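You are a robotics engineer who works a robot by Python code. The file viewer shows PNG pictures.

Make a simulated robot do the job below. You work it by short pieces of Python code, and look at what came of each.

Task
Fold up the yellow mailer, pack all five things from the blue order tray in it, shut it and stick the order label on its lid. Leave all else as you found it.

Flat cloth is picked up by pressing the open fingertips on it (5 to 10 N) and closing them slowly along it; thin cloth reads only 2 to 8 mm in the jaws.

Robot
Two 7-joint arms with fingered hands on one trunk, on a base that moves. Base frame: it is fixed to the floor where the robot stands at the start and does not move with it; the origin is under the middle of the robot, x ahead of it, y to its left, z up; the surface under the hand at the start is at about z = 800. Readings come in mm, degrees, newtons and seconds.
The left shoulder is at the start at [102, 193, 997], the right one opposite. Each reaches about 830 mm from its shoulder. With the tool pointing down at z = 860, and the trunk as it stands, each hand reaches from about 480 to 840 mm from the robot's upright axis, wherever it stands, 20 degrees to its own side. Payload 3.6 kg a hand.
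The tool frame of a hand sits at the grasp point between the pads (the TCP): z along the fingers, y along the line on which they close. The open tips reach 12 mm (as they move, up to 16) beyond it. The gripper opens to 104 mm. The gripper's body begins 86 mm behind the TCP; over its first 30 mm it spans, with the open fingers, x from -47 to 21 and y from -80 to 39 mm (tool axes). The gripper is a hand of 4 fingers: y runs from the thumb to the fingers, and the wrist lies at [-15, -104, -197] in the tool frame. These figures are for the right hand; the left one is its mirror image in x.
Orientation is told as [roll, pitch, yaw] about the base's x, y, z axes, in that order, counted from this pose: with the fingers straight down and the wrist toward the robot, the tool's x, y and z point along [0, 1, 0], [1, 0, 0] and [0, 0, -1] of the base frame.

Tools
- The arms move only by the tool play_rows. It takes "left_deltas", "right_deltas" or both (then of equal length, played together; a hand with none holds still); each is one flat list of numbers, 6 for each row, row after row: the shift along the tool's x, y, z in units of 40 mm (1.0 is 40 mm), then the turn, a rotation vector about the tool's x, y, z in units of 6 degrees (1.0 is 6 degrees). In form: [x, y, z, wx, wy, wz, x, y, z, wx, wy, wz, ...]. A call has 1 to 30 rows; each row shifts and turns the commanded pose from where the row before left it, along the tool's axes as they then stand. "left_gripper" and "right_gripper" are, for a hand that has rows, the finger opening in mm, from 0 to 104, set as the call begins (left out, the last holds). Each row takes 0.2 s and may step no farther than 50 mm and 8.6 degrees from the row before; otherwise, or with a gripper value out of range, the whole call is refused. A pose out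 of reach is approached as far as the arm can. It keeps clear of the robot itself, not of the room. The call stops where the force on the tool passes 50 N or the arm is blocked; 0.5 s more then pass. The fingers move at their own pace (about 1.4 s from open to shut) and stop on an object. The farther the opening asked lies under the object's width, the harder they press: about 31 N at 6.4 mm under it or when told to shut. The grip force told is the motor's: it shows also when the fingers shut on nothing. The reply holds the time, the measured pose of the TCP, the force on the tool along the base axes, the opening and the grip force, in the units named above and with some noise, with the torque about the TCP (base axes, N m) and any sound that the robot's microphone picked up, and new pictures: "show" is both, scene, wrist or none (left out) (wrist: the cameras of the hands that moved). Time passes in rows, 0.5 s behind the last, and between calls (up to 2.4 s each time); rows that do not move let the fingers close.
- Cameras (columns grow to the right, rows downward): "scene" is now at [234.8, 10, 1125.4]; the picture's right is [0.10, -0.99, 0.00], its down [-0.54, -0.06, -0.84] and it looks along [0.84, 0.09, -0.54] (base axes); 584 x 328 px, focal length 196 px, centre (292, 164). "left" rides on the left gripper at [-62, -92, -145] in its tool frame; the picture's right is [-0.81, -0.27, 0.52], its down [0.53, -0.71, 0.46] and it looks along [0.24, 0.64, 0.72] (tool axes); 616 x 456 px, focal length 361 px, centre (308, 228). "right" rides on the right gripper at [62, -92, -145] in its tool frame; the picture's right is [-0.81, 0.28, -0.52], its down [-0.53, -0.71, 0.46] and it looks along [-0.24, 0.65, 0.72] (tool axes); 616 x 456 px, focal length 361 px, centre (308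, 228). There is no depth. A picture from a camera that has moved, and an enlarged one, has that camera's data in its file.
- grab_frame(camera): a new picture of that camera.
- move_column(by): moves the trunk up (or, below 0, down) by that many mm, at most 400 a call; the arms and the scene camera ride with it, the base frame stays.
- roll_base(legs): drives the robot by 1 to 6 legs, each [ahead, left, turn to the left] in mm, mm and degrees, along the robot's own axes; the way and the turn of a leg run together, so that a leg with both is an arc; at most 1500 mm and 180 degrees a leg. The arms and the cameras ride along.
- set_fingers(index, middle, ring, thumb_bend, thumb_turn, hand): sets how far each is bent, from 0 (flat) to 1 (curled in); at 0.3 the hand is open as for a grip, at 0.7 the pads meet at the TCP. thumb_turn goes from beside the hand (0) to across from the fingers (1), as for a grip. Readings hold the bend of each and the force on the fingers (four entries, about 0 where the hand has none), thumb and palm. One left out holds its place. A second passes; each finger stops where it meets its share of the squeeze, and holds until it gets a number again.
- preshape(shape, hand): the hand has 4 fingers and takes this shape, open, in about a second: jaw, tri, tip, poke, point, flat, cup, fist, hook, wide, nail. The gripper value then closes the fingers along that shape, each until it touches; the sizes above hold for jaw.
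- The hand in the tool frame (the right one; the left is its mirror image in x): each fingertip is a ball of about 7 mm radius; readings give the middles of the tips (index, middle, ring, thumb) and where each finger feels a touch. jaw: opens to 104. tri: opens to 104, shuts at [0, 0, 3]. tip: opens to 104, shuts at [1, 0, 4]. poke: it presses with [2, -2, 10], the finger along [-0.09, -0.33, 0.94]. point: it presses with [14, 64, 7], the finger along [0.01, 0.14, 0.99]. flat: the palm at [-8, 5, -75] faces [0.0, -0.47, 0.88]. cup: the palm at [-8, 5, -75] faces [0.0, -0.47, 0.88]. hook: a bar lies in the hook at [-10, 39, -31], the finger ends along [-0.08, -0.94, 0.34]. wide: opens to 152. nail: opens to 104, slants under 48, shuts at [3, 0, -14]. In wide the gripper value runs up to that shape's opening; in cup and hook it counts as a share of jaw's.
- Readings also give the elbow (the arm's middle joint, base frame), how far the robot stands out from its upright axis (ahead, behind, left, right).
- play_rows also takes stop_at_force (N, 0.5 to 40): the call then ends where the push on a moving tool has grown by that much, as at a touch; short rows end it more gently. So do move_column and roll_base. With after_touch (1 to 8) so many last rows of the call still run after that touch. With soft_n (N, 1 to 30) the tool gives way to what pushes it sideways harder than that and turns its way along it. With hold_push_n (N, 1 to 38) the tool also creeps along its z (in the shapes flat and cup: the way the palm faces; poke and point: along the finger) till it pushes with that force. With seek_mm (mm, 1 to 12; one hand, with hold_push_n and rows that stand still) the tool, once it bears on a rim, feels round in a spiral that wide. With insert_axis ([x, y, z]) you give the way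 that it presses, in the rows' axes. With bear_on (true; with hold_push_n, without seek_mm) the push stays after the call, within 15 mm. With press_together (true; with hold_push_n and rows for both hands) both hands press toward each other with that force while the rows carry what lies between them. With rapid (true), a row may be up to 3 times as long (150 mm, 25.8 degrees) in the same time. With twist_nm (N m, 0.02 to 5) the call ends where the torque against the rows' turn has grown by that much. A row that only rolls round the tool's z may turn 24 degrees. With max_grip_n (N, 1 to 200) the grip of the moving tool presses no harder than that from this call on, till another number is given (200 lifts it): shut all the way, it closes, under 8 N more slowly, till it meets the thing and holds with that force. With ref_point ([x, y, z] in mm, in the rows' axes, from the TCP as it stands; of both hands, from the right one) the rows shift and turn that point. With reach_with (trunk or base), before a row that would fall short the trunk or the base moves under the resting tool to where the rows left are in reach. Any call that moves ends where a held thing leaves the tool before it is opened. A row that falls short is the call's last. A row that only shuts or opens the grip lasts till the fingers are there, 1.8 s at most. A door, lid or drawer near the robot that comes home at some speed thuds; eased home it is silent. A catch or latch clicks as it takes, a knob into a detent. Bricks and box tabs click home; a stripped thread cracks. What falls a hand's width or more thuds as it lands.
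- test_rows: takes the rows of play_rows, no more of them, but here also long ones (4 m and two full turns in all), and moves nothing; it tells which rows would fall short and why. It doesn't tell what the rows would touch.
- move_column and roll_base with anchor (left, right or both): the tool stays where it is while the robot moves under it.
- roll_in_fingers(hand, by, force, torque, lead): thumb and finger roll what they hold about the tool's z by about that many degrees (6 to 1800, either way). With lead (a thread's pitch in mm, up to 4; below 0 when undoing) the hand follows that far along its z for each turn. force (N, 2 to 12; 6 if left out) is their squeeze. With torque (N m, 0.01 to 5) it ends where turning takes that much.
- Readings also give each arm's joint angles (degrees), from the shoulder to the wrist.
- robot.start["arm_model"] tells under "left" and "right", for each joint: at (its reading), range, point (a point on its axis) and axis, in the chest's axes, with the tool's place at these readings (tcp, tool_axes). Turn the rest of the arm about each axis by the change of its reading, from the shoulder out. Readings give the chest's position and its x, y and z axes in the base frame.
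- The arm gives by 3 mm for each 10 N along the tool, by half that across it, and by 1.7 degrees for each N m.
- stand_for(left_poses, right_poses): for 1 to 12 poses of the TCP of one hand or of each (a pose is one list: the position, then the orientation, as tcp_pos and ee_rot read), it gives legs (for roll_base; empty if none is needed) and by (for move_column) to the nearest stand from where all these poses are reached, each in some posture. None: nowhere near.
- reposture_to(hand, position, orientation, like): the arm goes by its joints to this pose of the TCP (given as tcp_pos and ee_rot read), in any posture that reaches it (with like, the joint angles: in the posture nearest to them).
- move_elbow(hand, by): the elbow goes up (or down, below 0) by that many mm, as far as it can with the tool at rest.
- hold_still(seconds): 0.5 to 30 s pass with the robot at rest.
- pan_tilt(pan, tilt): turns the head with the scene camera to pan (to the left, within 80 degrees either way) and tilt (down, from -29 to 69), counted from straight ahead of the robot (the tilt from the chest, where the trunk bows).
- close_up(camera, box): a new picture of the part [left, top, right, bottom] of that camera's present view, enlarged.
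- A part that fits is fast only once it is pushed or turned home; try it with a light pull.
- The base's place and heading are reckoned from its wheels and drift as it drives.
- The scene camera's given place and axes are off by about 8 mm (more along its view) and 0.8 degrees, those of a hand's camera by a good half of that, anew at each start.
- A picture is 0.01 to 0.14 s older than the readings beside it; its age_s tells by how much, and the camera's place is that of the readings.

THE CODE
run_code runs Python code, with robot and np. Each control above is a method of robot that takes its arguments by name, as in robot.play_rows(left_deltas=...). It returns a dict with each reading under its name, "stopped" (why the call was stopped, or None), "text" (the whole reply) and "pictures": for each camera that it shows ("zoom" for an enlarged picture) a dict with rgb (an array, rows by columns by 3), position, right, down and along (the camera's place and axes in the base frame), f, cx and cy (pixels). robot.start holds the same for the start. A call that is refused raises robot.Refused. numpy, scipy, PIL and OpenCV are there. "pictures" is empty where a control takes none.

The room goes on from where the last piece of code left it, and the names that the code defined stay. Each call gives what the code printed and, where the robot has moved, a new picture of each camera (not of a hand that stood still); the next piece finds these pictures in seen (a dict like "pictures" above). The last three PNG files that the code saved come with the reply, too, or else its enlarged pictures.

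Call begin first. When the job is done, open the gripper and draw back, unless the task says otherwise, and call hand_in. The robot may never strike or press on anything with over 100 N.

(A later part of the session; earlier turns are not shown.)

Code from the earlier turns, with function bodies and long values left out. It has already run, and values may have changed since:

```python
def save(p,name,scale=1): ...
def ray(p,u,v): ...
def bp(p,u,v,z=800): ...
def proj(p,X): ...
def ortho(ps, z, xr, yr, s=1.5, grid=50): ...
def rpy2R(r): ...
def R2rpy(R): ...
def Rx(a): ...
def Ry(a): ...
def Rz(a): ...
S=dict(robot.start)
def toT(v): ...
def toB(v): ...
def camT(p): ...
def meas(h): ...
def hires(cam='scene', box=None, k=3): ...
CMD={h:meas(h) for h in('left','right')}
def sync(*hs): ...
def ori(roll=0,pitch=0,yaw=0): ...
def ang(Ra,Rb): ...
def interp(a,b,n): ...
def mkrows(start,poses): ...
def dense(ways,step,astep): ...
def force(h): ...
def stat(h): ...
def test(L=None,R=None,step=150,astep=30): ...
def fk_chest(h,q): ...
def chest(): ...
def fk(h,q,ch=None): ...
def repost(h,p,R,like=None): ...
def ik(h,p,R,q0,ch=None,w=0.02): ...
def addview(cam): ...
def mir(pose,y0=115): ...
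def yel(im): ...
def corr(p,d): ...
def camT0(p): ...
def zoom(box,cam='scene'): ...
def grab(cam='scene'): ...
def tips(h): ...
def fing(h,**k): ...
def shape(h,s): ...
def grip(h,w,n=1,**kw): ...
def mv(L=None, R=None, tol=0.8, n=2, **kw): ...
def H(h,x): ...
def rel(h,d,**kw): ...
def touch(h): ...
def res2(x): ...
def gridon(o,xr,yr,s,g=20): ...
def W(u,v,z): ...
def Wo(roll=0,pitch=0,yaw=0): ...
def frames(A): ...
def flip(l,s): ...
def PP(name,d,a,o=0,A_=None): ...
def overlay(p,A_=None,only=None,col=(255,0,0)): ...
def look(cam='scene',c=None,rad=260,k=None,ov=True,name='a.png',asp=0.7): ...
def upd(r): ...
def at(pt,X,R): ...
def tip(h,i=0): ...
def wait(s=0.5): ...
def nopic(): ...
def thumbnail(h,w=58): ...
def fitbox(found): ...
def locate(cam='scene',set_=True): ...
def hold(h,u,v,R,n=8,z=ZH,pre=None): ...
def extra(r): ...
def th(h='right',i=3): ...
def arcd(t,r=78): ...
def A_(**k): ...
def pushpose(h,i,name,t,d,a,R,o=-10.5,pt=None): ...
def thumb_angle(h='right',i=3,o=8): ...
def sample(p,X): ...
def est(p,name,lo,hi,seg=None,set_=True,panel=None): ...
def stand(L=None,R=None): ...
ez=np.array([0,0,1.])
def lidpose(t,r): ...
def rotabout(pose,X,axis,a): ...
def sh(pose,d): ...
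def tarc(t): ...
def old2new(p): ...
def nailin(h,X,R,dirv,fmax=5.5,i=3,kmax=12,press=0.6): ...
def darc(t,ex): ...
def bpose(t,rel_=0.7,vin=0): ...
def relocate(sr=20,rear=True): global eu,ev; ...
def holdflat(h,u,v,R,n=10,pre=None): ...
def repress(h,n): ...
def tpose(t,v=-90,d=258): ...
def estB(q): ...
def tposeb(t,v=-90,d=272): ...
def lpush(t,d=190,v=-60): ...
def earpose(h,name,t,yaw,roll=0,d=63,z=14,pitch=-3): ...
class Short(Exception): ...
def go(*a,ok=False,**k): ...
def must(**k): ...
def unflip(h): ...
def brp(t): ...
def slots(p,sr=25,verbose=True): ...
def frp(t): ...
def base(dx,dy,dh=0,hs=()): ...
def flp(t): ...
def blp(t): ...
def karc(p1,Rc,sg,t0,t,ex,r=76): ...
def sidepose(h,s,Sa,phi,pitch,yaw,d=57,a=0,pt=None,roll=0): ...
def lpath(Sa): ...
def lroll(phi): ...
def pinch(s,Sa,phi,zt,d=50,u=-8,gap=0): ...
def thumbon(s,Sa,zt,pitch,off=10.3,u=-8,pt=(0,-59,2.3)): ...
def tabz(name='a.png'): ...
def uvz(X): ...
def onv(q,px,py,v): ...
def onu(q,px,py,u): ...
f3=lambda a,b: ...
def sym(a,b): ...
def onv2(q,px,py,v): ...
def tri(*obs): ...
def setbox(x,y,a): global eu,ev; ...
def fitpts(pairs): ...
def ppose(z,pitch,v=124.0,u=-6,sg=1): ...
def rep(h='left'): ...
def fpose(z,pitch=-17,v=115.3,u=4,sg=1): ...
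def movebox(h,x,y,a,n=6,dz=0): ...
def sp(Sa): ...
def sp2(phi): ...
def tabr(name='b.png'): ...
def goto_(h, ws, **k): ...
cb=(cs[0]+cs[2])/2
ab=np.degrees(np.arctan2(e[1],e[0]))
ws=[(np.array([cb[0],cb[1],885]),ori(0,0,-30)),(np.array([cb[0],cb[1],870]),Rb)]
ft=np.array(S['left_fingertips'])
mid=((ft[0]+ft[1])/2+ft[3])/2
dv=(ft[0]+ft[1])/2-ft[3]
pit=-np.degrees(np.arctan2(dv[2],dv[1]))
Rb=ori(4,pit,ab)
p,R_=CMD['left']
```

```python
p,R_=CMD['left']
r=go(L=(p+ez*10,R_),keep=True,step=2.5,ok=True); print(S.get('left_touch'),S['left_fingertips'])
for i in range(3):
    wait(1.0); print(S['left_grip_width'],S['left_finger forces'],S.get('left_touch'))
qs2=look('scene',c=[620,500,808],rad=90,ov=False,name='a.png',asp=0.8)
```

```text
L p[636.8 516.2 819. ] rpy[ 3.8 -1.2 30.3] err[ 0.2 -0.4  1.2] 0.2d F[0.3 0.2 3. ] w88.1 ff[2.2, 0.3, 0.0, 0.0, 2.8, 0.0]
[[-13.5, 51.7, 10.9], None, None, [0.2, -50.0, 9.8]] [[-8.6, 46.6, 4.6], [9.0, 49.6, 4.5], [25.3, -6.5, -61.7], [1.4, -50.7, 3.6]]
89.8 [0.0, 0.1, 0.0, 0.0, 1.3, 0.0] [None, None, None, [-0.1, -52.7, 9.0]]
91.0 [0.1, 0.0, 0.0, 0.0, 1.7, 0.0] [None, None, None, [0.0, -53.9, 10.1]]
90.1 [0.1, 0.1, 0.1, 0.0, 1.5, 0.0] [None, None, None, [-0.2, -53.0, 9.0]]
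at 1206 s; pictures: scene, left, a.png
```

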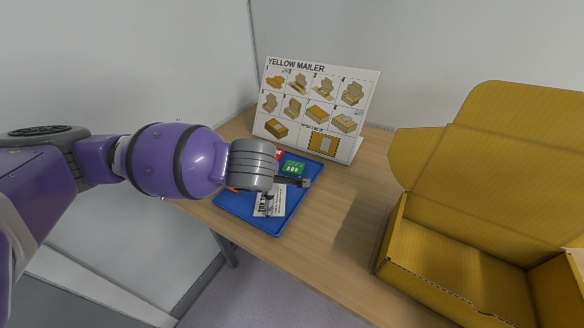

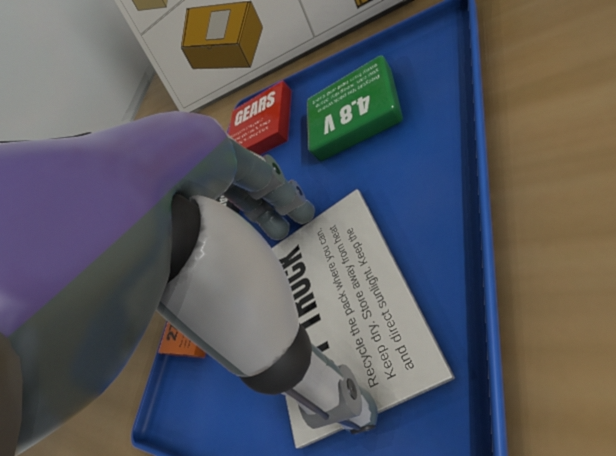

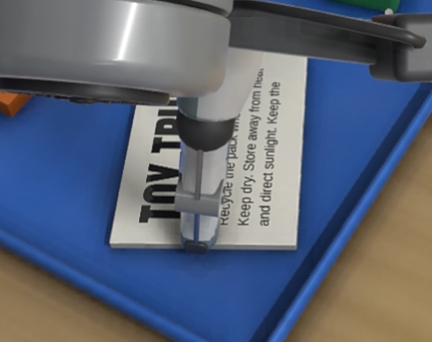

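```python
sync('left'); p,R_=CMD['left']
goto_('left',[(p+ez*18,R_)],step=6)
r=grip('left',66,4,max_grip_n=15)
ql2=look('left',c=[636,516,808],rad=100,ov=False,name='c.png',asp=0.8)
print(stat('left'))
```

```text
>> stopped in row 2 (left hand): the held thing left the tool; the commanded pose is now the measured one
L p[636.1 515.9 835.9] rpy[ 3.8 -1.5 30.3] err[-0.5 -0.6 -0.7] 0.3d F[ 0.3 -0.3 -0.5] w64.9 ff[0.0, 0.0, 0.0, 0.0, 0.1, 0.0]
at 1211 s; pictures: scene, left, c.png
```

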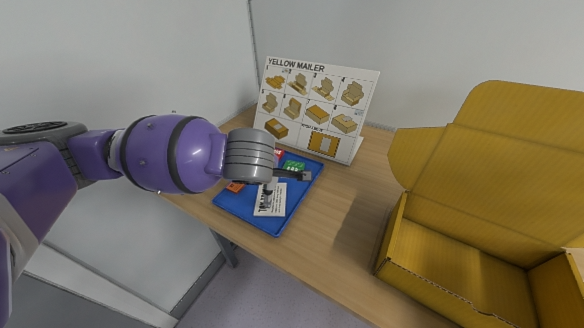

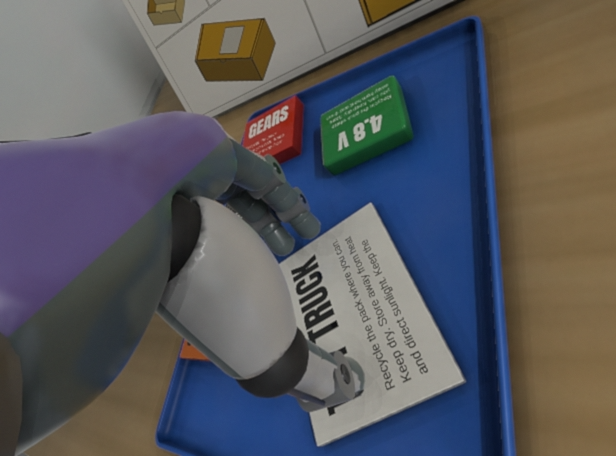

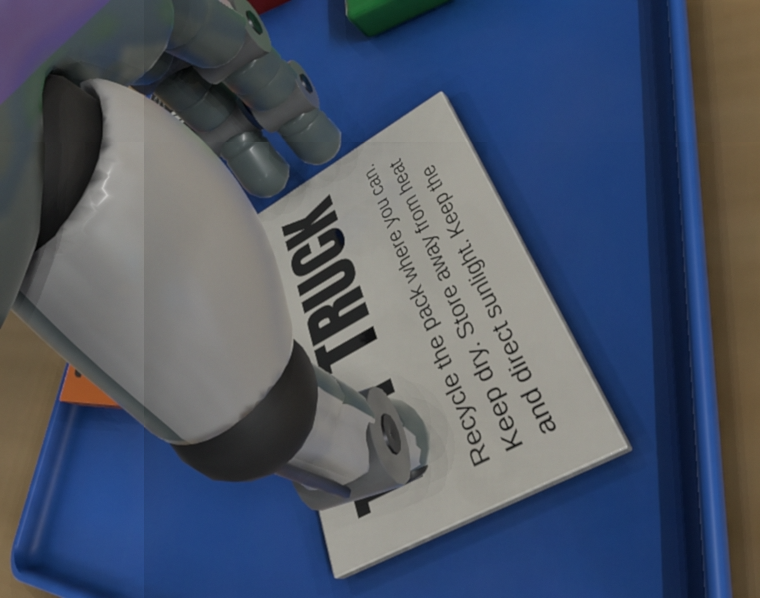

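```python
cs=[bp(ql2,*x,807.6) for x in ((442,92),(631,447),(337,577))]
cb=(cs[0]+cs[2])/2; e=cs[0]-cs[1]; ab=np.degrees(np.arctan2(e[1],e[0])); print(cb,ab,np.linalg.norm(e))
print('rim foot',bp(ql2,640,100,802.9).round(1),bp(ql2,662,560,802.9).round(1),'rim top in',bp(ql2,668,100,811.5).round(1),bp(ql2,702,560,811.5).round(1))
Rb=ori(0,0.5,ab)
mv(L=(np.array([cb[0],cb[1],826]),Rb),n=1,step=6)
rel('left',[0,0,-12],step=1,stop_at_force=2.5)
sync('left'); p,R_=CMD['left']; p=p-ez*2.5
go(L=(p,R_),keep=True,quiet=True); print(S['left_finger forces'])
d=np.array([642,486,0])-np.array([cb[0],cb[1],0])
ws=[(p+d*max(0,t*1.3-0.3),Rz(-ab*min(1,t*1.2))@R_) for t in (0.2,0.4,0.6,0.8,1)]
go(L=ws,keep=True,step=3,astep=2.5,ok=True); print(S['left_finger forces'])
sync('left'); p,R_=CMD['left']
goto_('left',[(p+ez*50,R_)],step=12)
ql2=look('left',c=[640,490,808],rad=100,ov=False,name='c.png',asp=0.8)
```

```text
[635.9 511.9 807.6] 28.531979010653803 104.1412238957772
rim foot [688.5 451.7 802.9] [588.5 450.9 802.9] rim top in [682.3 443.7 811.5] [589.8 442.5 811.5]
L p[636.5 512.6 826.4] rpy[-0.2  0.8 28.1] err[0.6 0.7 0.4] 0.6d F[ 0.1  0.3 -0.2] w64.9 ff[0.1, 0.1, 0.0, 0.0, 0.0, 0.1]
  >> stopped in row 9 (left hand): FORCE
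L p[635.5 512.7 820.7] rpy[-0.1  0.5 28.1] err[-0.9  0.1  6.3] 0.3d F[-0.4  0.2  1.2] w65.2 ff[0.0, 0.9, 0.1, 0.0, 0.0, 0.1]
[0.0, 3.7, 0.0, 0.0, 0.0, 0.0]
L p[640.3 486.6 820. ] rpy[ 0.1  0.2 -0. ] err[-1.3 -0.2  1.8] 0.6d F[-0.6  0.4  5.4] w65.1 ff[0.0, 5.1, 0.1, 0.0, 0.0, 0.0]
[0.0, 5.1, 0.1, 0.0, 0.0, 0.0]
  !! short ['left']
at 1223 s; pictures: scene, left, c.png
```

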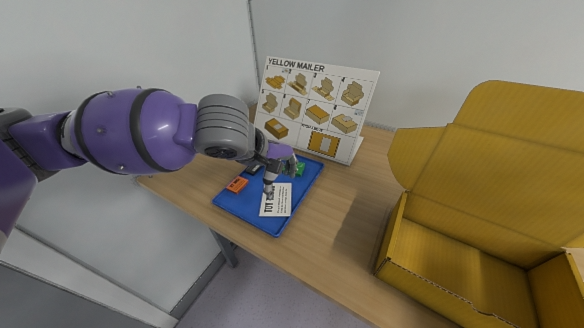

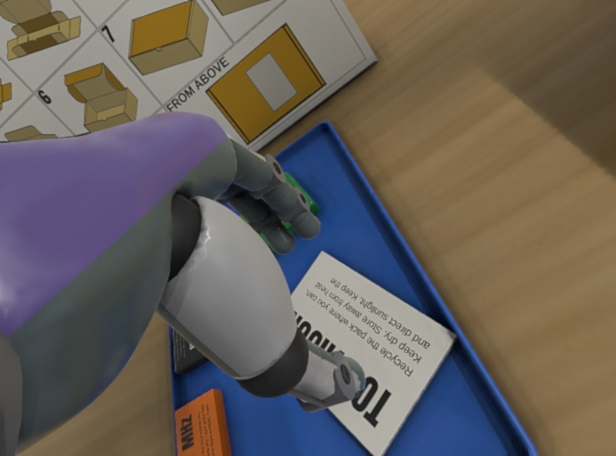

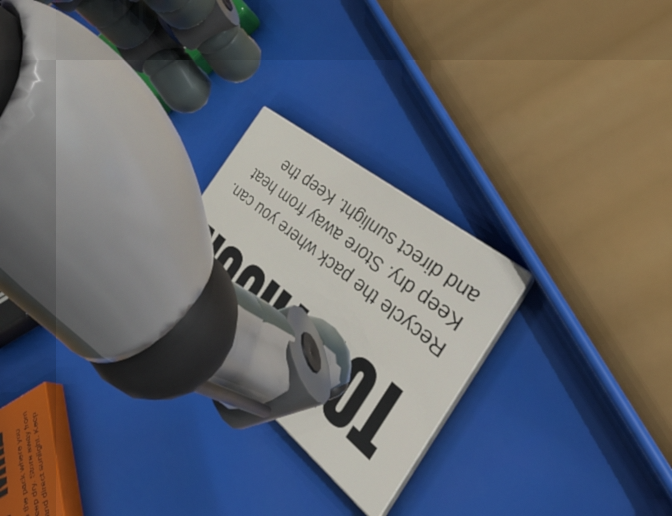

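```python
cs=[bp(ql2,*x,807.6) for x in ((265,106),(532,275))]; e=cs[0]-cs[1]; ab=np.degrees(np.arctan2(e[1],e[0])); print(np.round(cs,1),ab)
print('rim top in',bp(ql2,400,55,811.5).round(1),bp(ql2,650,480,811.5).round(1))
sync('left'); p,R_=CMD['left']
mv(L=[(np.array([640,520,900.]),ori(0,-10,-45)),(np.array([650,530,900.]),ori(5,-24,-85))],n=0)
thumbnail('left',58); t3=tip('left',3).copy()
print(S['left_joint angles'],toT(S['left_elbow']))
ql2=look('left',c=[640,500,808],rad=110,ov=False,name='c.png',asp=0.8)
qs2=look('scene',c=[660,520,830],rad=170,ov=False,name='a.png',asp=0.8)
```

```text
[[705.2 491.2 807.6]
 [613.3 442.2 807.6]] 28.033224326719324
rim top in [690.5 441.4 811.5] [564.5 443.3 811.5]
L p[647.4 528.7 899.5] rpy[  5.2 -24.3 -85.1] err[-2.6 -1.3 -0.5] 0.4d F[ 1.2 -0.5 -0.3] w65.5 ff[0.1, 0.0, 0.1, 0.1, 0.1, 0.0]
[[-7.6, 2.0, -17.2], [8.4, -2.6, -47.1], [25.1, -6.7, -56.1], [-0.1, -36.6, -6.8]] [0.78, 0.93, 0.95, 0.38, 1.0]
[92.8, 81.2, -67.7, 96.3, 146.4, -65.2, -89.3] [ 346.5  748.6 1073.4]
at 1234 s; pictures: scene, left, c.png, a.png
```

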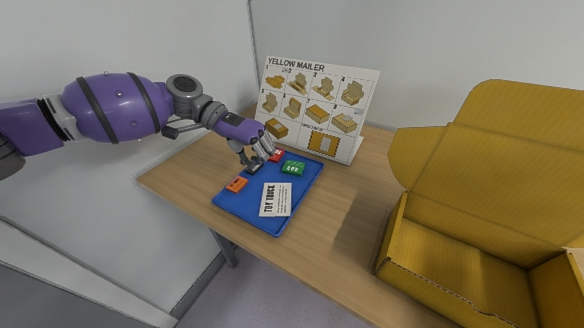

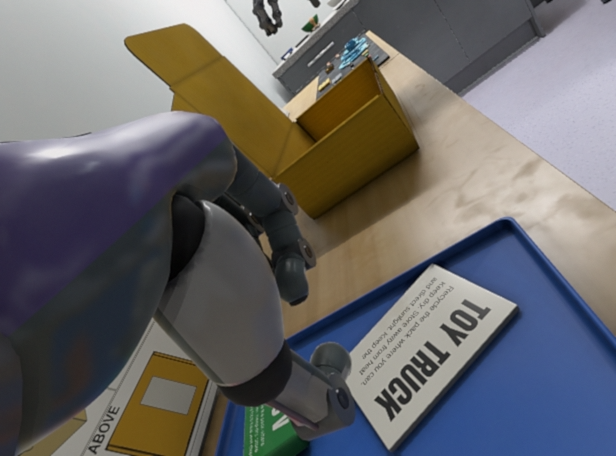

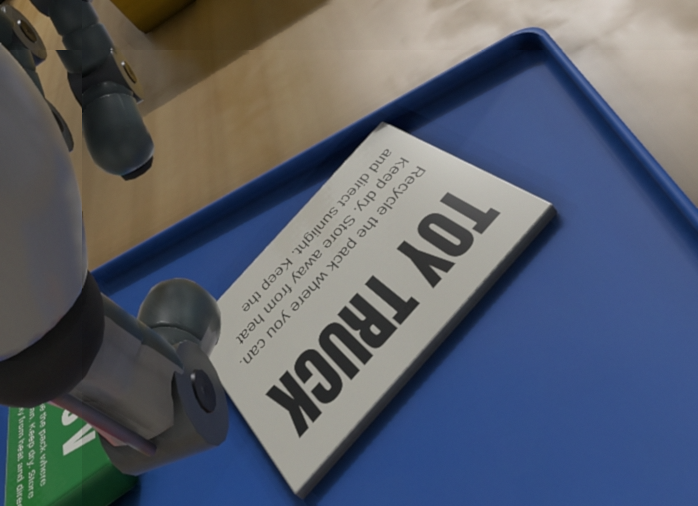

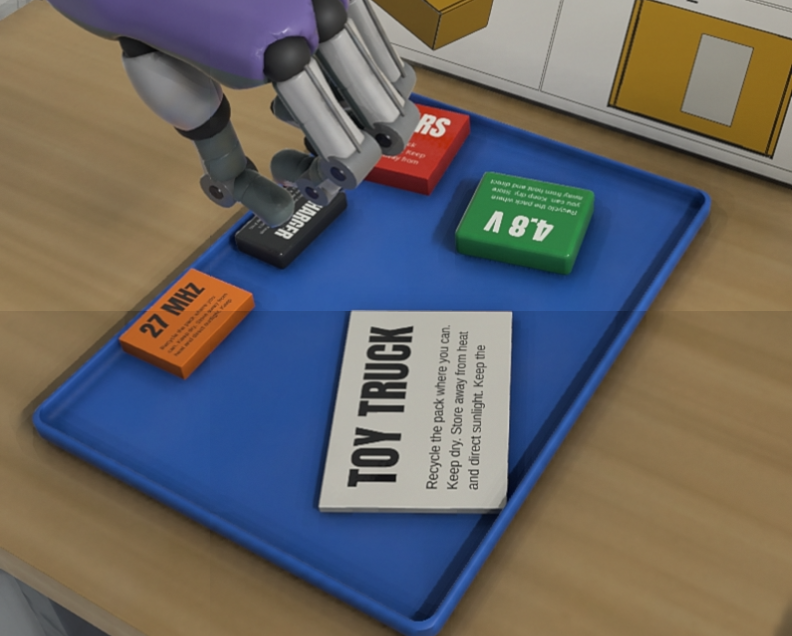

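```python
r=grip('left',36,6,max_grip_n=12); print(S['left_fingertips'],S['left_bend'])
fing('left',index=0.2,middle=0.2); wait(2.0); ft=np.array(S['left_fingertips']); print(ft,S['left_bend'])
mv(L=(np.array([640,500,890.]),ori(0,-8,-62)),n=1)
ql2=look('left',c=tips('left')[3],rad=45,ov=False,name='c.png',asp=0.8)
qs2=look('scene',c=[640,500,860],rad=110,ov=False,name='a.png',asp=0.8)
```

```text
[[-1.6, 25.3, -13.6], [8.4, -2.6, -47.1], [25.1, -6.7, -56.1], [-1.7, -25.4, -15.5]] [0.67, 0.93, 0.95, 0.47, 1.0]
[[ -7.1  41.7  -0.9]
 [ 10.1  28.5 -11. ]
 [ 25.1  -6.7 -56.1]
 [ -1.7 -25.4 -15.5]] [0.46, 0.62, 0.95, 0.46, 1.0]
L p[640.1 502.6 889.4] rpy[ -0.3  -7.9 -62.1] err[ 0.1  2.6 -0.6] 0.3d F[ 0.  -0.2  0.8] w69.9 ff[0.0, 0.1, 0.0, 0.0, 0.0, 0.0]
at 1244 s; pictures: scene, left, c.png, a.png
```

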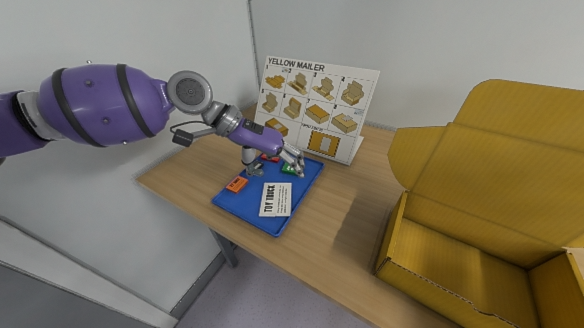

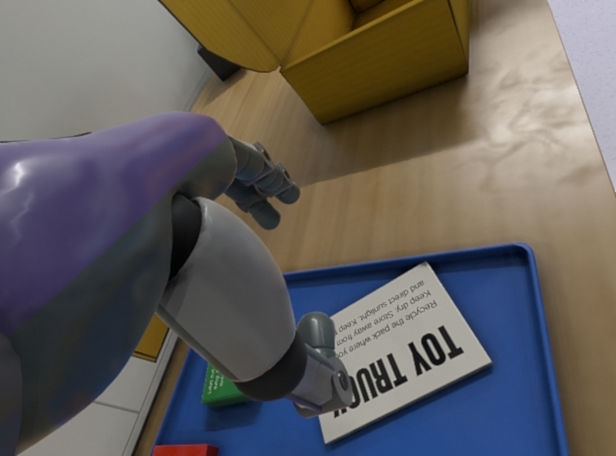

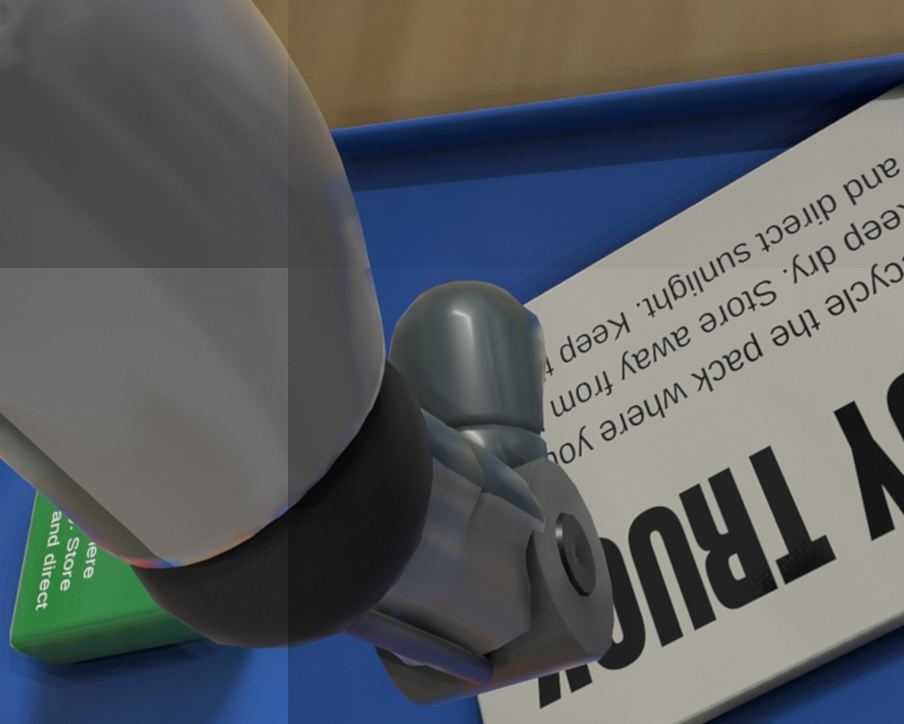

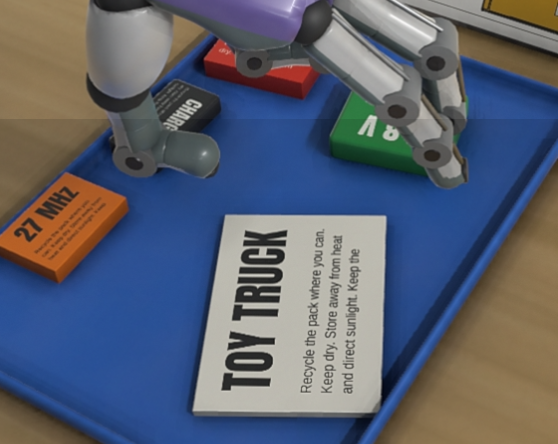

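```python
X,res=tri((ql2,578,553),(qs2,134,164)); p,R_=meas('left'); J=R_.T@(X-p); print(J.round(1),res,tip('left',3))
d=tip('left',3)-J; print('theta_tool',np.degrees(np.arctan2(d[1],d[2])),np.hypot(d[1],d[2]))
r=upd(robot.play_rows(left_deltas=[0.]*6,max_grip_n=40))
fing('left',index=0.2,middle=0.2); wait(1.0); ft=np.array(S['left_fingertips']); print(ft,S['left_bend']); nopic()
```

```text
[ -8.1 -47.8 -16.8] [0.2 0.2] [ -1.7 -25.4 -15.5]
theta_tool 86.58851016515884 22.417289396756562
[[ -7.4  68.7  -1.7]
 [ 10.5  75.5   1.2]
 [ 25.1  -6.7 -56.1]
 [ -1.7 -25.4 -15.5]] [0.22, 0.2, 0.95, 0.44, 0.99]
at 1248 s; pictures: scene, left, a.png
```

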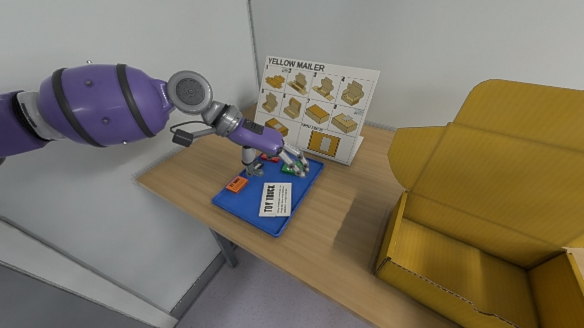

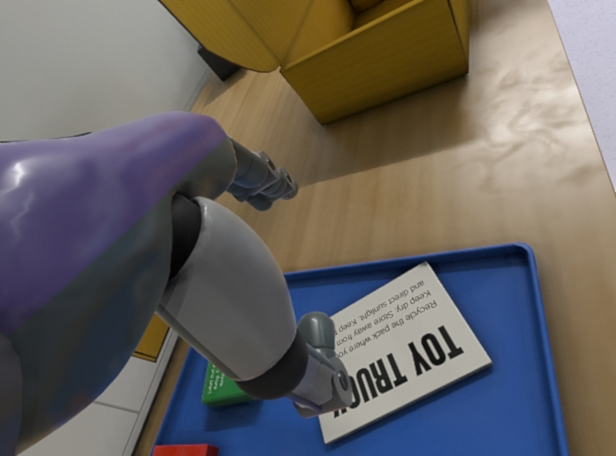

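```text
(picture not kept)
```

```python
r=grip('left',53,8,max_grip_n=40); print(S['left_fingertips'],S['left_bend'])
fing('left',index=0.26,middle=0.27); wait(2.0); fing('left',index=0.26,middle=0.27); ft=np.array(S['left_fingertips']); print(ft,S['left_bend'])
ql2=look('left',c=tips('left')[3],rad=45,ov=False,name='c.png',asp=0.8)
qs2=look('scene',c=[640,500,860],rad=110,ov=False,name='a.png',asp=0.8)
qb=look('left',c=[640,500,808],rad=90,ov=False,name='b.png',asp=0.8)
```

```text
[[0.5, 33.1, -10.0], [9.2, -4.1, -47.0], [24.1, -7.5, -55.5], [0.0, -33.8, -10.1]] [0.56, 0.93, 0.95, 0.38, 1.0]
[[ -6.5  64.3  -0.1]
 [ 10.9  63.7   4.2]
 [ 24.1  -7.5 -55.5]
 [  0.  -33.8 -10.1]] [0.26, 0.27, 0.95, 0.38, 1.0]
at 1259 s; pictures: scene, left, c.png, a.png, b.png
```

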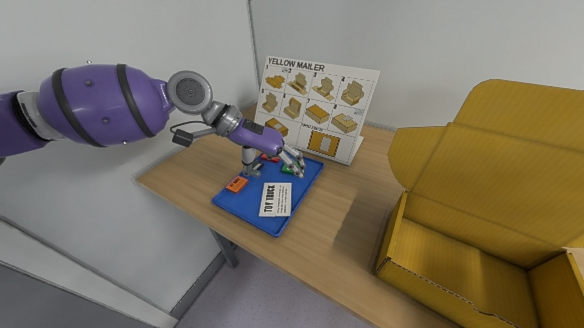

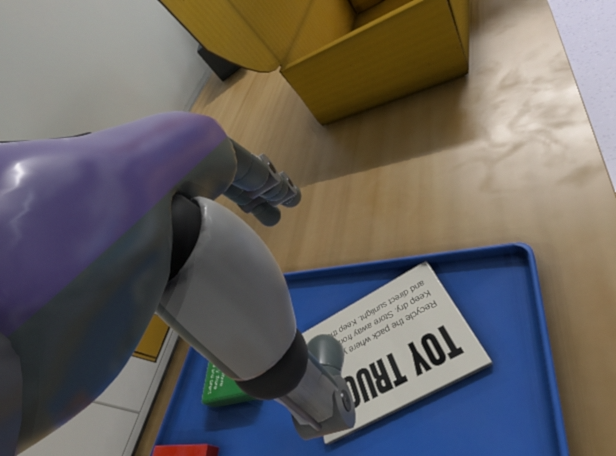

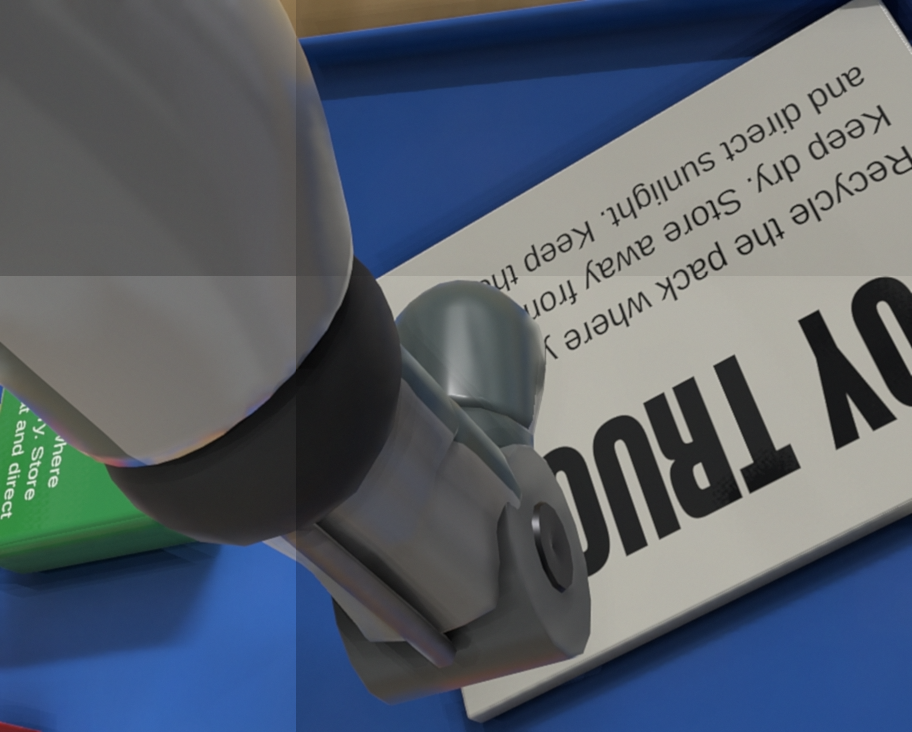

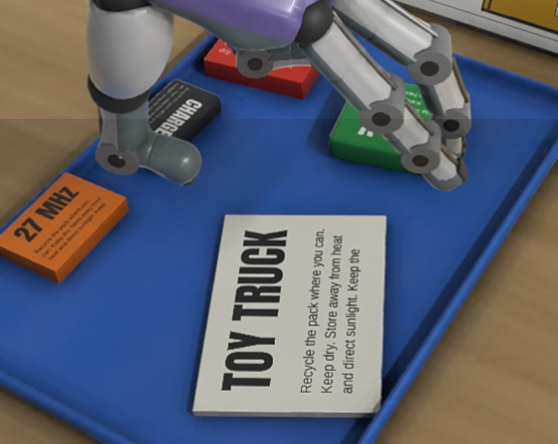

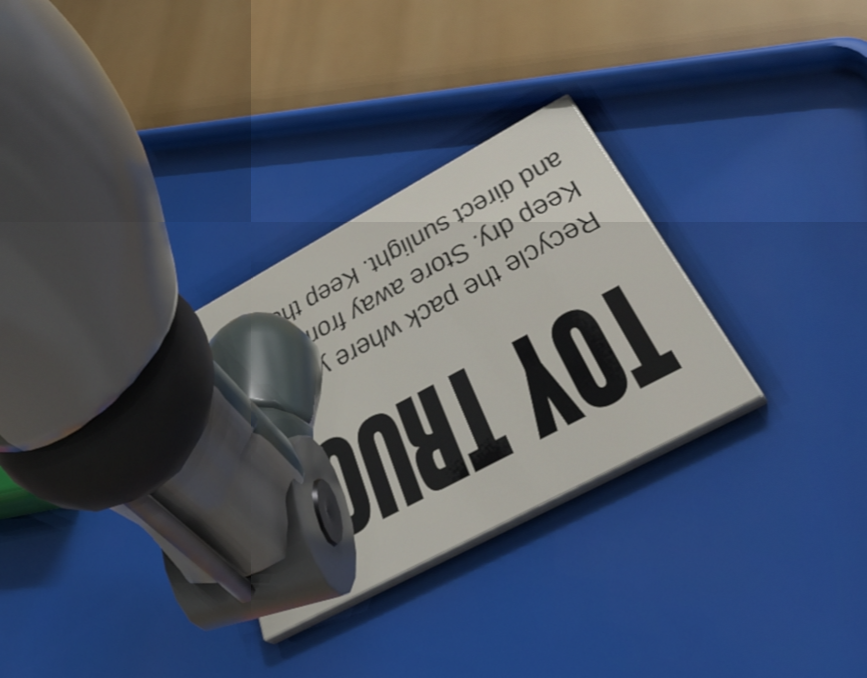

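```python
X,res=tri((ql2,555,546),(qs2,118,160)); p,R_=meas('left'); J=R_.T@(X-p); d=tip('left',3)-J; print('theta_tool',np.degrees(np.arctan2(d[1],d[2])),np.hypot(d[1],d[2]),res)
cs=[bp(qb,*x,807.6) for x in ((569,94),(765,398),(267,641))]
cb=(cs[0]+cs[2])/2; e=cs[2]-cs[1]; ab=np.degrees(np.arctan2(e[1],e[0])); print(cb,ab,np.linalg.norm(e),np.linalg.norm(cs[1]-cs[0]))
t3=tip('left',3).copy(); Rb=ori(5,-8.3,ab-90)
bl=Rz(ab)[:,1]; bx_=Rz(ab)[:,0]
T0=np.array([cb[0],cb[1],0])+bl*(37+11)+bx_*3
mv(L=[at(t3,T0+ez*840,Rb),at(t3,T0+ez*819,Rb)],n=2,step=10,stop_at_force=3); print(tips('left').round(1))
rel('left',[0,0,-12],step=1,stop_at_force=2); print(tips('left').round(1),S.get('left_touch'),S['left_finger forces'])
qs2=look('scene',c=[640,500,815],rad=90,ov=False,name='a.png',asp=0.8)
qb=look('left',c=[640,500,808],rad=90,ov=False,name='b.png',asp=0.8)
```

```text
theta_tool 70.16132754252898 21.916540893848104 [0.2 0.2]
[641.6 499.9 807.6] 28.151111849145522 104.42550456356597 73.94447523544774
L p[640.  515.1 813.4] rpy[  4.7  -8.4 -61.9] err[ 1.2  1.8 -0.5] 0.3d F[ 0.7 -0.4 -0.2] w84.8 ff[0.0, 0.1, 0.1, 0.0, 0.0, 0.0]
[[664.3 455.9 822.4]
 [679.8 464.3 819.4]
 [649.7 538.2 869. ]
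 [622.8 545.5 818.4]]
  >> stopped in row 11 (left hand): FORCE
L p[640.4 514.  806.7] rpy[  4.9  -8.4 -62. ] err[ 0.4 -1.   5.3] 0.2d F[0.1 0.2 1.2] w84.6 ff[0.0, 0.0, 0.1, 0.0, 0.9, 0.1]
[[664.6 454.8 815.6]
 [680.1 463.3 812.8]
 [650.  537.  862.3]
 [623.3 544.5 811.7]] [None, None, None, [-5.2, -31.4, -2.2]] [0.0, 0.0, 0.1, 0.0, 0.9, 0.1]
at 1269 s; pictures: scene, left, a.png, b.png
```

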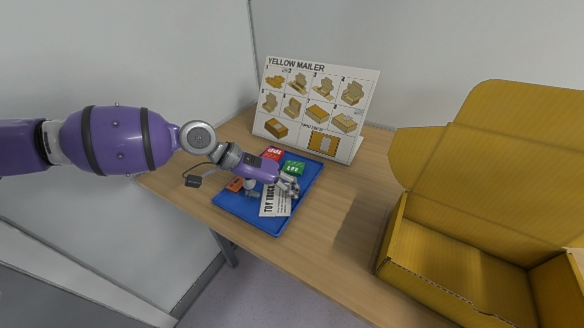

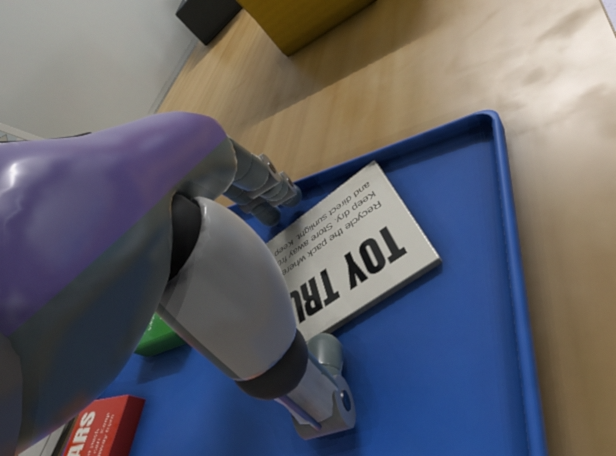

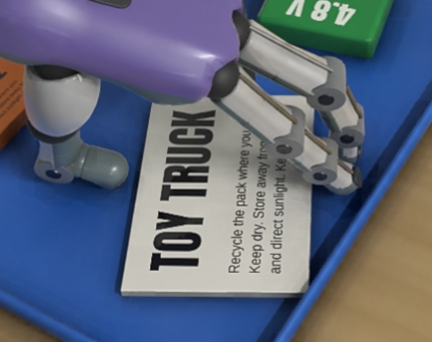

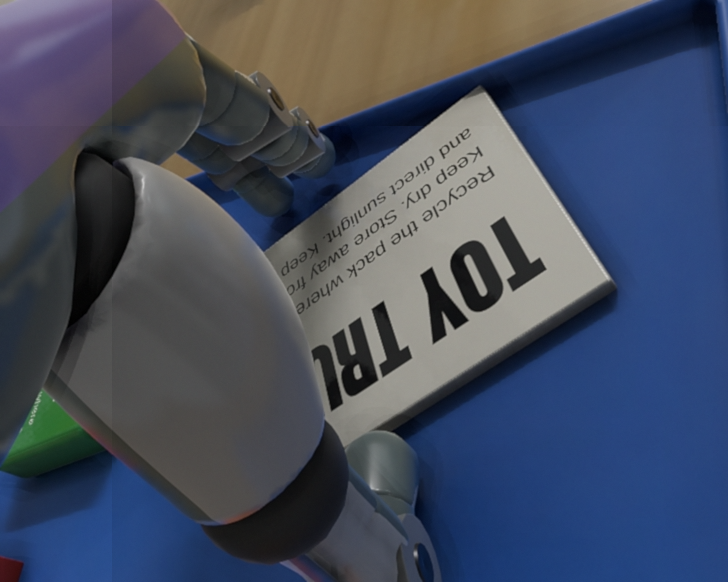

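```python
sync('left')
r=upd(robot.play_rows(left_deltas=[0.]*6,max_grip_n=9))
fing('left',index=0.38,middle=0.38); wait(1.5)
print(stat('left'),S['left_bend'],S['left_fingertips'],tips('left').round(1),S.get('left_touch'))
qs2=look('scene',c=[640,500,815],rad=90,ov=False,name='a.png',asp=0.8)
```

```text
L p[639.3 513.  807.7] rpy[  5.1  -8.9 -62.1] err[-1.1 -1.1  1. ] 0.5d F[-0.2 -0.4  2.6] w81.6 ff[0.0, 2.6, 0.0, 0.0, 0.0, 0.0] [0.28, 0.34, 0.95, 0.38, 1.0] [[-6.8, 62.0, 1.4], [10.4, 53.3, 4.7], [24.1, -7.5, -55.5], [0.0, -33.8, -10.1]] [[662.3 455.5 815.3]
 [673.8 471.  812.2]
 [648.6 536.3 863.3]
 [622.2 543.5 812.4]] [None, [6.3, 55.0, 12.4], None, None]
at 1274 s; pictures: scene, a.png
```

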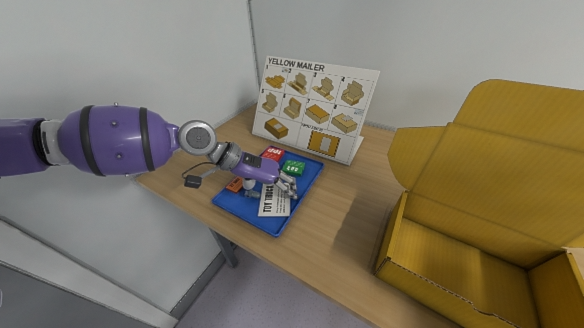

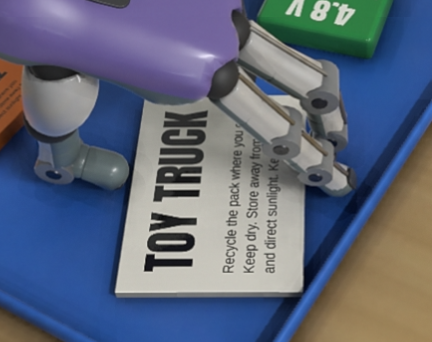

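```python
p,R_=CMD['left']; tt=p+R_@t3
Rn=ori(5.5,-9.6,ab-90); r=go(L=(tt-Rn@t3,Rn),keep=True,quiet=True,max_grip_n=12)
fing('left',index=0.40,middle=0.40); wait(1.5)
print(stat('left'),S['left_bend'],S['left_fingertips'],tips('left').round(1),S.get('left_touch'))
qs2=look('scene',c=[640,500,815],rad=90,ov=False,name='a.png',asp=0.8)
```

```text
L p[640.3 514.5 808.6] rpy[  5.6  -9.4 -61.7] err[-0.3  0.5  1.2] 0.3d F[-0.2 -0.9  0.7] w70.9 ff[0.1, 1.3, 0.0, 0.0, 0.8, 0.1] [0.37, 0.41, 0.95, 0.38, 1.0] [[-5.9, 49.8, 3.4], [11.4, 46.1, 3.4], [24.1, -7.5, -55.5], [-0.4, -35.2, -10.6]] [[659.  468.1 812.8]
 [672.3 479.7 813.9]
 [648.7 538.1 864.2]
 [621.8 545.9 813.2]] [None, [11.2, 43.1, 8.7], None, [2.2, -29.8, -2.7]]
at 1279 s; pictures: scene, left, a.png
```

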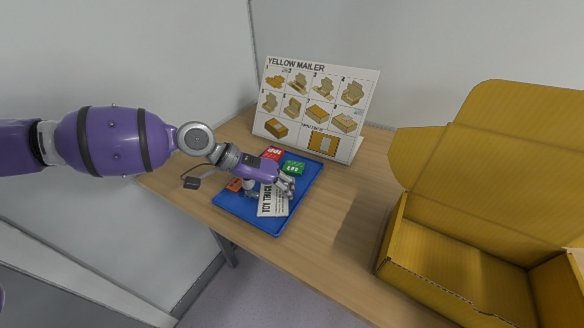

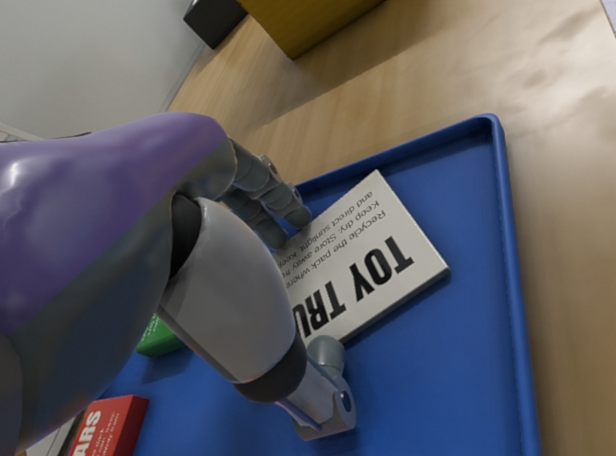

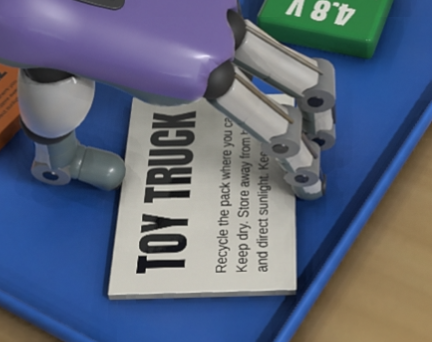

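```python
sync('left'); p,R_=CMD['left']; t3=tip('left',3).copy(); tt=p+R_@t3
Rn=ori(5.5,-8.2,ab-90); r=go(L=(tt-Rn@t3-ez*2.0,Rn),keep=True,quiet=True,step=1,ok=True)
print(stat('left'),S['left_bend'],S['left_fingertips'],tips('left').round(1),S.get('left_touch'))
```

```text
L p[639.7 513.5 807.7] rpy[  5.4  -8.9 -61.8] err[-0.4 -1.1  1.9] 0.7d F[-1.   2.1  5. ] w69.8 ff[1.2, 4.1, 0.0, 0.0, 2.6, 0.0] [0.38, 0.39, 0.95, 0.38, 1.0] [[-5.9, 47.9, 3.5], [11.1, 46.6, 3.7], [24.1, -7.5, -55.5], [-0.4, -35.2, -10.6]] [[657.5 468.6 811.1]
 [671.7 477.9 812.3]
 [648.6 536.7 863.4]
 [621.3 544.9 812.6]] [[-5.4, 43.5, 6.3], [8.5, 46.6, 11.8], None, [3.4, -31.0, -2.1]]
at 1282 s; pictures: scene
```

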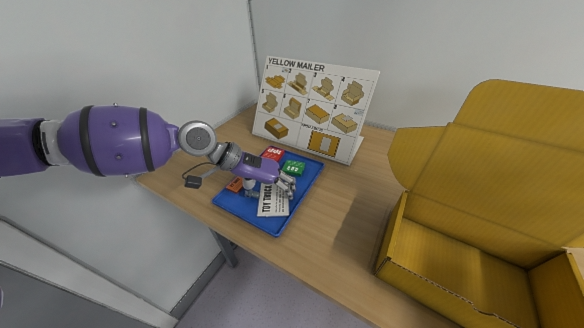

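```python
p,R_=CMD['left']; tf=(tip('left',0)+tip('left',1))/2; piv=p+R_@tf
def piv_pose(dp,off=np.zeros(3),dyaw=0):
    Rn=ori(5.5,-8.2+dp,ab-90+dyaw); return (piv+off-Rn@tf,Rn)
for dp in (3,7,12,16):
    r=go(L=piv_pose(dp),keep=True,quiet=True,astep=1.5,ok=True)
    print(dp,force('left'),S['left_finger forces'],tips('left')[:,2].round(1),S.get('left_touch'))
    if S['left_finger forces'][4]<0.25: break
qs2=look('scene',c=[640,500,815],rad=90,ov=False,name='a.png',asp=0.8)
```

```text
3 [0.1 0.4 6.6] [1.4, 6.7, 0.0, 0.0, 2.7, 0.1] [810.3 811.5 866.1 815.2] [[-7.2, 43.4, 7.5], [6.6, 45.9, 12.1], None, [3.4, -31.2, -2.5]]
7 [-0.8 -0.7  6.4] [1.2, 6.7, 0.0, 0.1, 2.2, 0.0] [810.1 812.1 870.2 821.1] [[-6.0, 43.4, 7.3], [6.7, 47.6, 12.0], None, [3.3, -31.0, -3.0]]
  >> stopped in row 4 (left hand): the held thing left the tool; the commanded pose is now the measured one
12 [1.3 0.2 2.1] [2.8, 0.5, 0.0, 0.1, 2.3, 0.0] [811.9 812.6 875.8 828.4] [[-7.3, 42.5, 9.3], [8.9, 42.6, 9.9], None, [2.6, -31.1, -3.2]]
16 [-0.7  0.9  9.5] [8.8, 0.5, 0.0, 0.0, 1.2, 0.1] [811.5 812.2 880.  837.4] [[-8.9, 48.2, 11.2], [8.9, 42.2, 9.7], None, [3.8, -31.1, -2.5]]
at 1289 s; pictures: scene, left, a.png
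```

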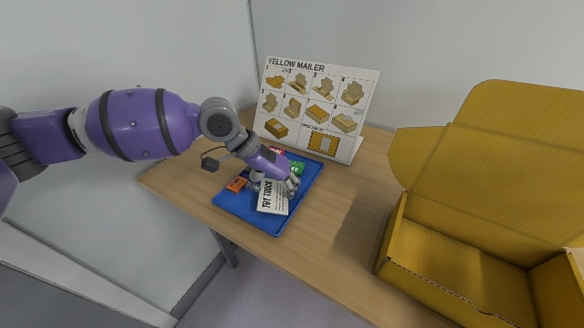

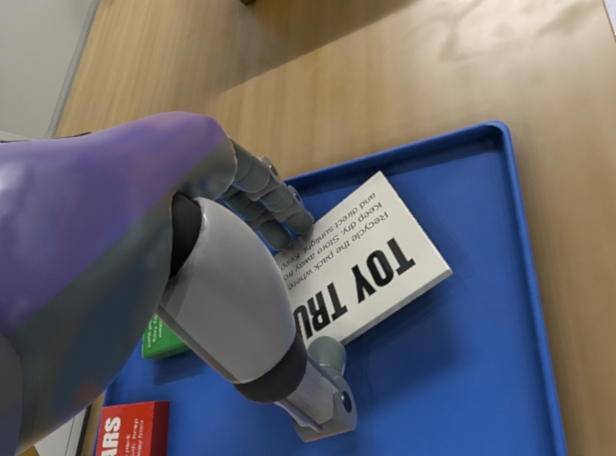

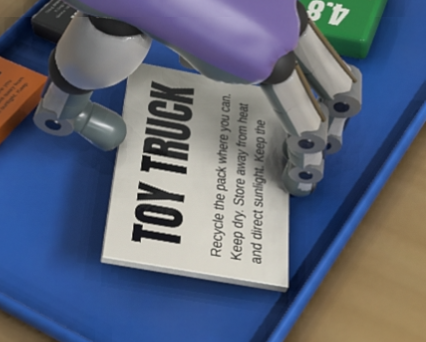

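```python
p,R_=CMD['left']
r=go(L=(p+ez*1.8,R_),keep=True,quiet=True,ok=True); print(force('left'),S['left_finger forces'])
p,R_=CMD['left']; tf=(tip('left',0)+tip('left',1))/2; piv=p+R_@tf; print(piv,tips('left').round(1))
goal=np.array([631,540,piv[2]])
for t in (0.15,0.3,0.5,0.7,0.85,1.0):
    Rn=Rz(-28*min(1,t*1.15))@R_
    r=go(L=(piv+(goal-piv)*t-Rn@tf,Rn),keep=True,quiet=True,step=6,astep=2,ok=True)
    print(t,force('left'),S['left_finger forces'],tips('left')[:,2].round(1))
    if S['left_finger forces'][4]<0.15 or r['stopped']: break
qs2=look('scene',c=[640,560,815],rad=110,ov=False,name='a.png',asp=0.8)
```

```text
[ 0.5 -1.   6.7] [6.5, 0.6, 0.0, 0.0, 1.2, 0.0]
[663.7 475.8 810.1] [[657.9 469.4 813.2]
 [671.6 477.8 813.9]
 [657.8 521.  881.7]
 [625.1 541.1 839.1]]
0.15 [ 0.1 -1.7  3.7] [3.7, 0.8, 0.0, 0.1, 0.9, 0.0] [811.5 812.6 880.5 838.1]
0.3 [ 0.8 -2.5  5.4] [5.2, 0.8, 0.0, 0.1, 0.5, 0.0] [812.6 812.7 880.5 838.1]
0.5 [ 1.3 -1.5  4.8] [4.4, 0.7, 0.0, 0.0, 0.7, 0.1] [812.3 812.5 880.3 837.9]
0.7 [ 1.4 -1.7  6.1] [4.8, 0.8, 0.0, 0.0, 0.7, 0.0] [812.7 812.8 880.5 838. ]
0.85 [ 0.6 -1.4  5.5] [5.2, 0.9, 0.0, 0.1, 0.6, 0.1] [812.1 812.5 880.2 837.7]
1.0 [ 0.8 -1.7  6.6] [5.9, 0.9, 0.0, 0.2, 0.7, 0.0] [811.8 812.2 880.3 837.9]
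at 1297 s; pictures: scene, left, a.png
```

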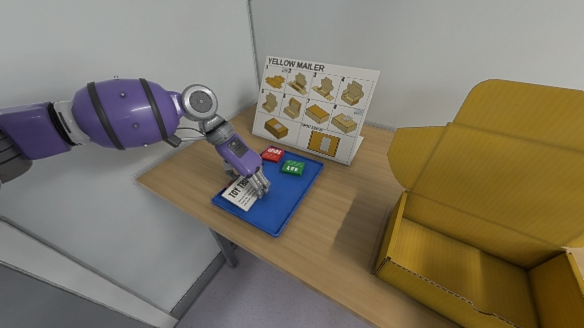

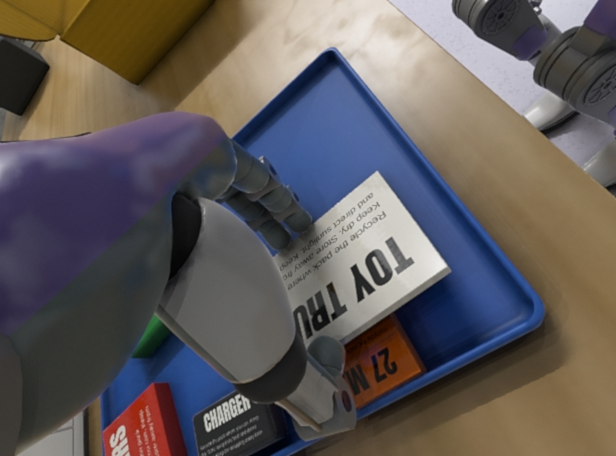

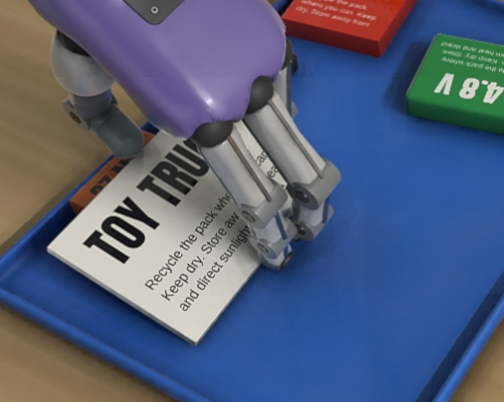

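```python
p,R_=CMD['left']; piv=p+R_@tf+np.array([2,4,0]); rp=R2rpy(R_); print(rp)
for dp in (0,-4,-8,-10.5):
    Rn=ori(rp[0],rp[1]+dp,rp[2])
    r=go(L=(piv-Rn@tf,Rn),keep=True,quiet=True,step=3,astep=1.5,ok=True)
    print(dp,force('left'),S['left_finger forces'],tips('left')[:,2].round(1))
fing('left',index=0.27,middle=0.27); wait(1.0); print(S['left_finger forces'])
sync('left'); p,R_=CMD['left']
goto_('left',[(p+[0,3,3],R_),(p+[0,3,60],R_)],step=8)
qs2=look('scene',c=[640,570,815],rad=110,ov=False,name='a.png',asp=0.8)
qb=look('left',c=[635,585,812],rad=90,ov=False,name='b.png',asp=0.8)
```

```text
[  5.5   7.8 -89.8]
0 [-0.9 -2.3  6.7] [5.2, 1.1, 0.1, 0.0, 0.4, 0.1] [811.7 812.1 879.9 837.6]
-4 [-1.5 -0.1  6.7] [5.7, 1.0, 0.0, 0.0, 1.3, 0.0] [810.6 812.2 877.  832.5]
-8 [-0.6  0.9  4.8] [2.1, 1.8, 0.0, 0.0, 3.5, 0.0] [813.2 813.1 874.4 827.9]
-10.5 [-0.3  0.9  7.2] [2.4, 2.8, 0.0, 0.1, 3.2, 0.0] [812.  812.6 871.  823.6]
[0.1, 0.3, 0.0, 0.0, 2.4, 0.1]
at 1308 s; pictures: scene, left, a.png, b.png
```

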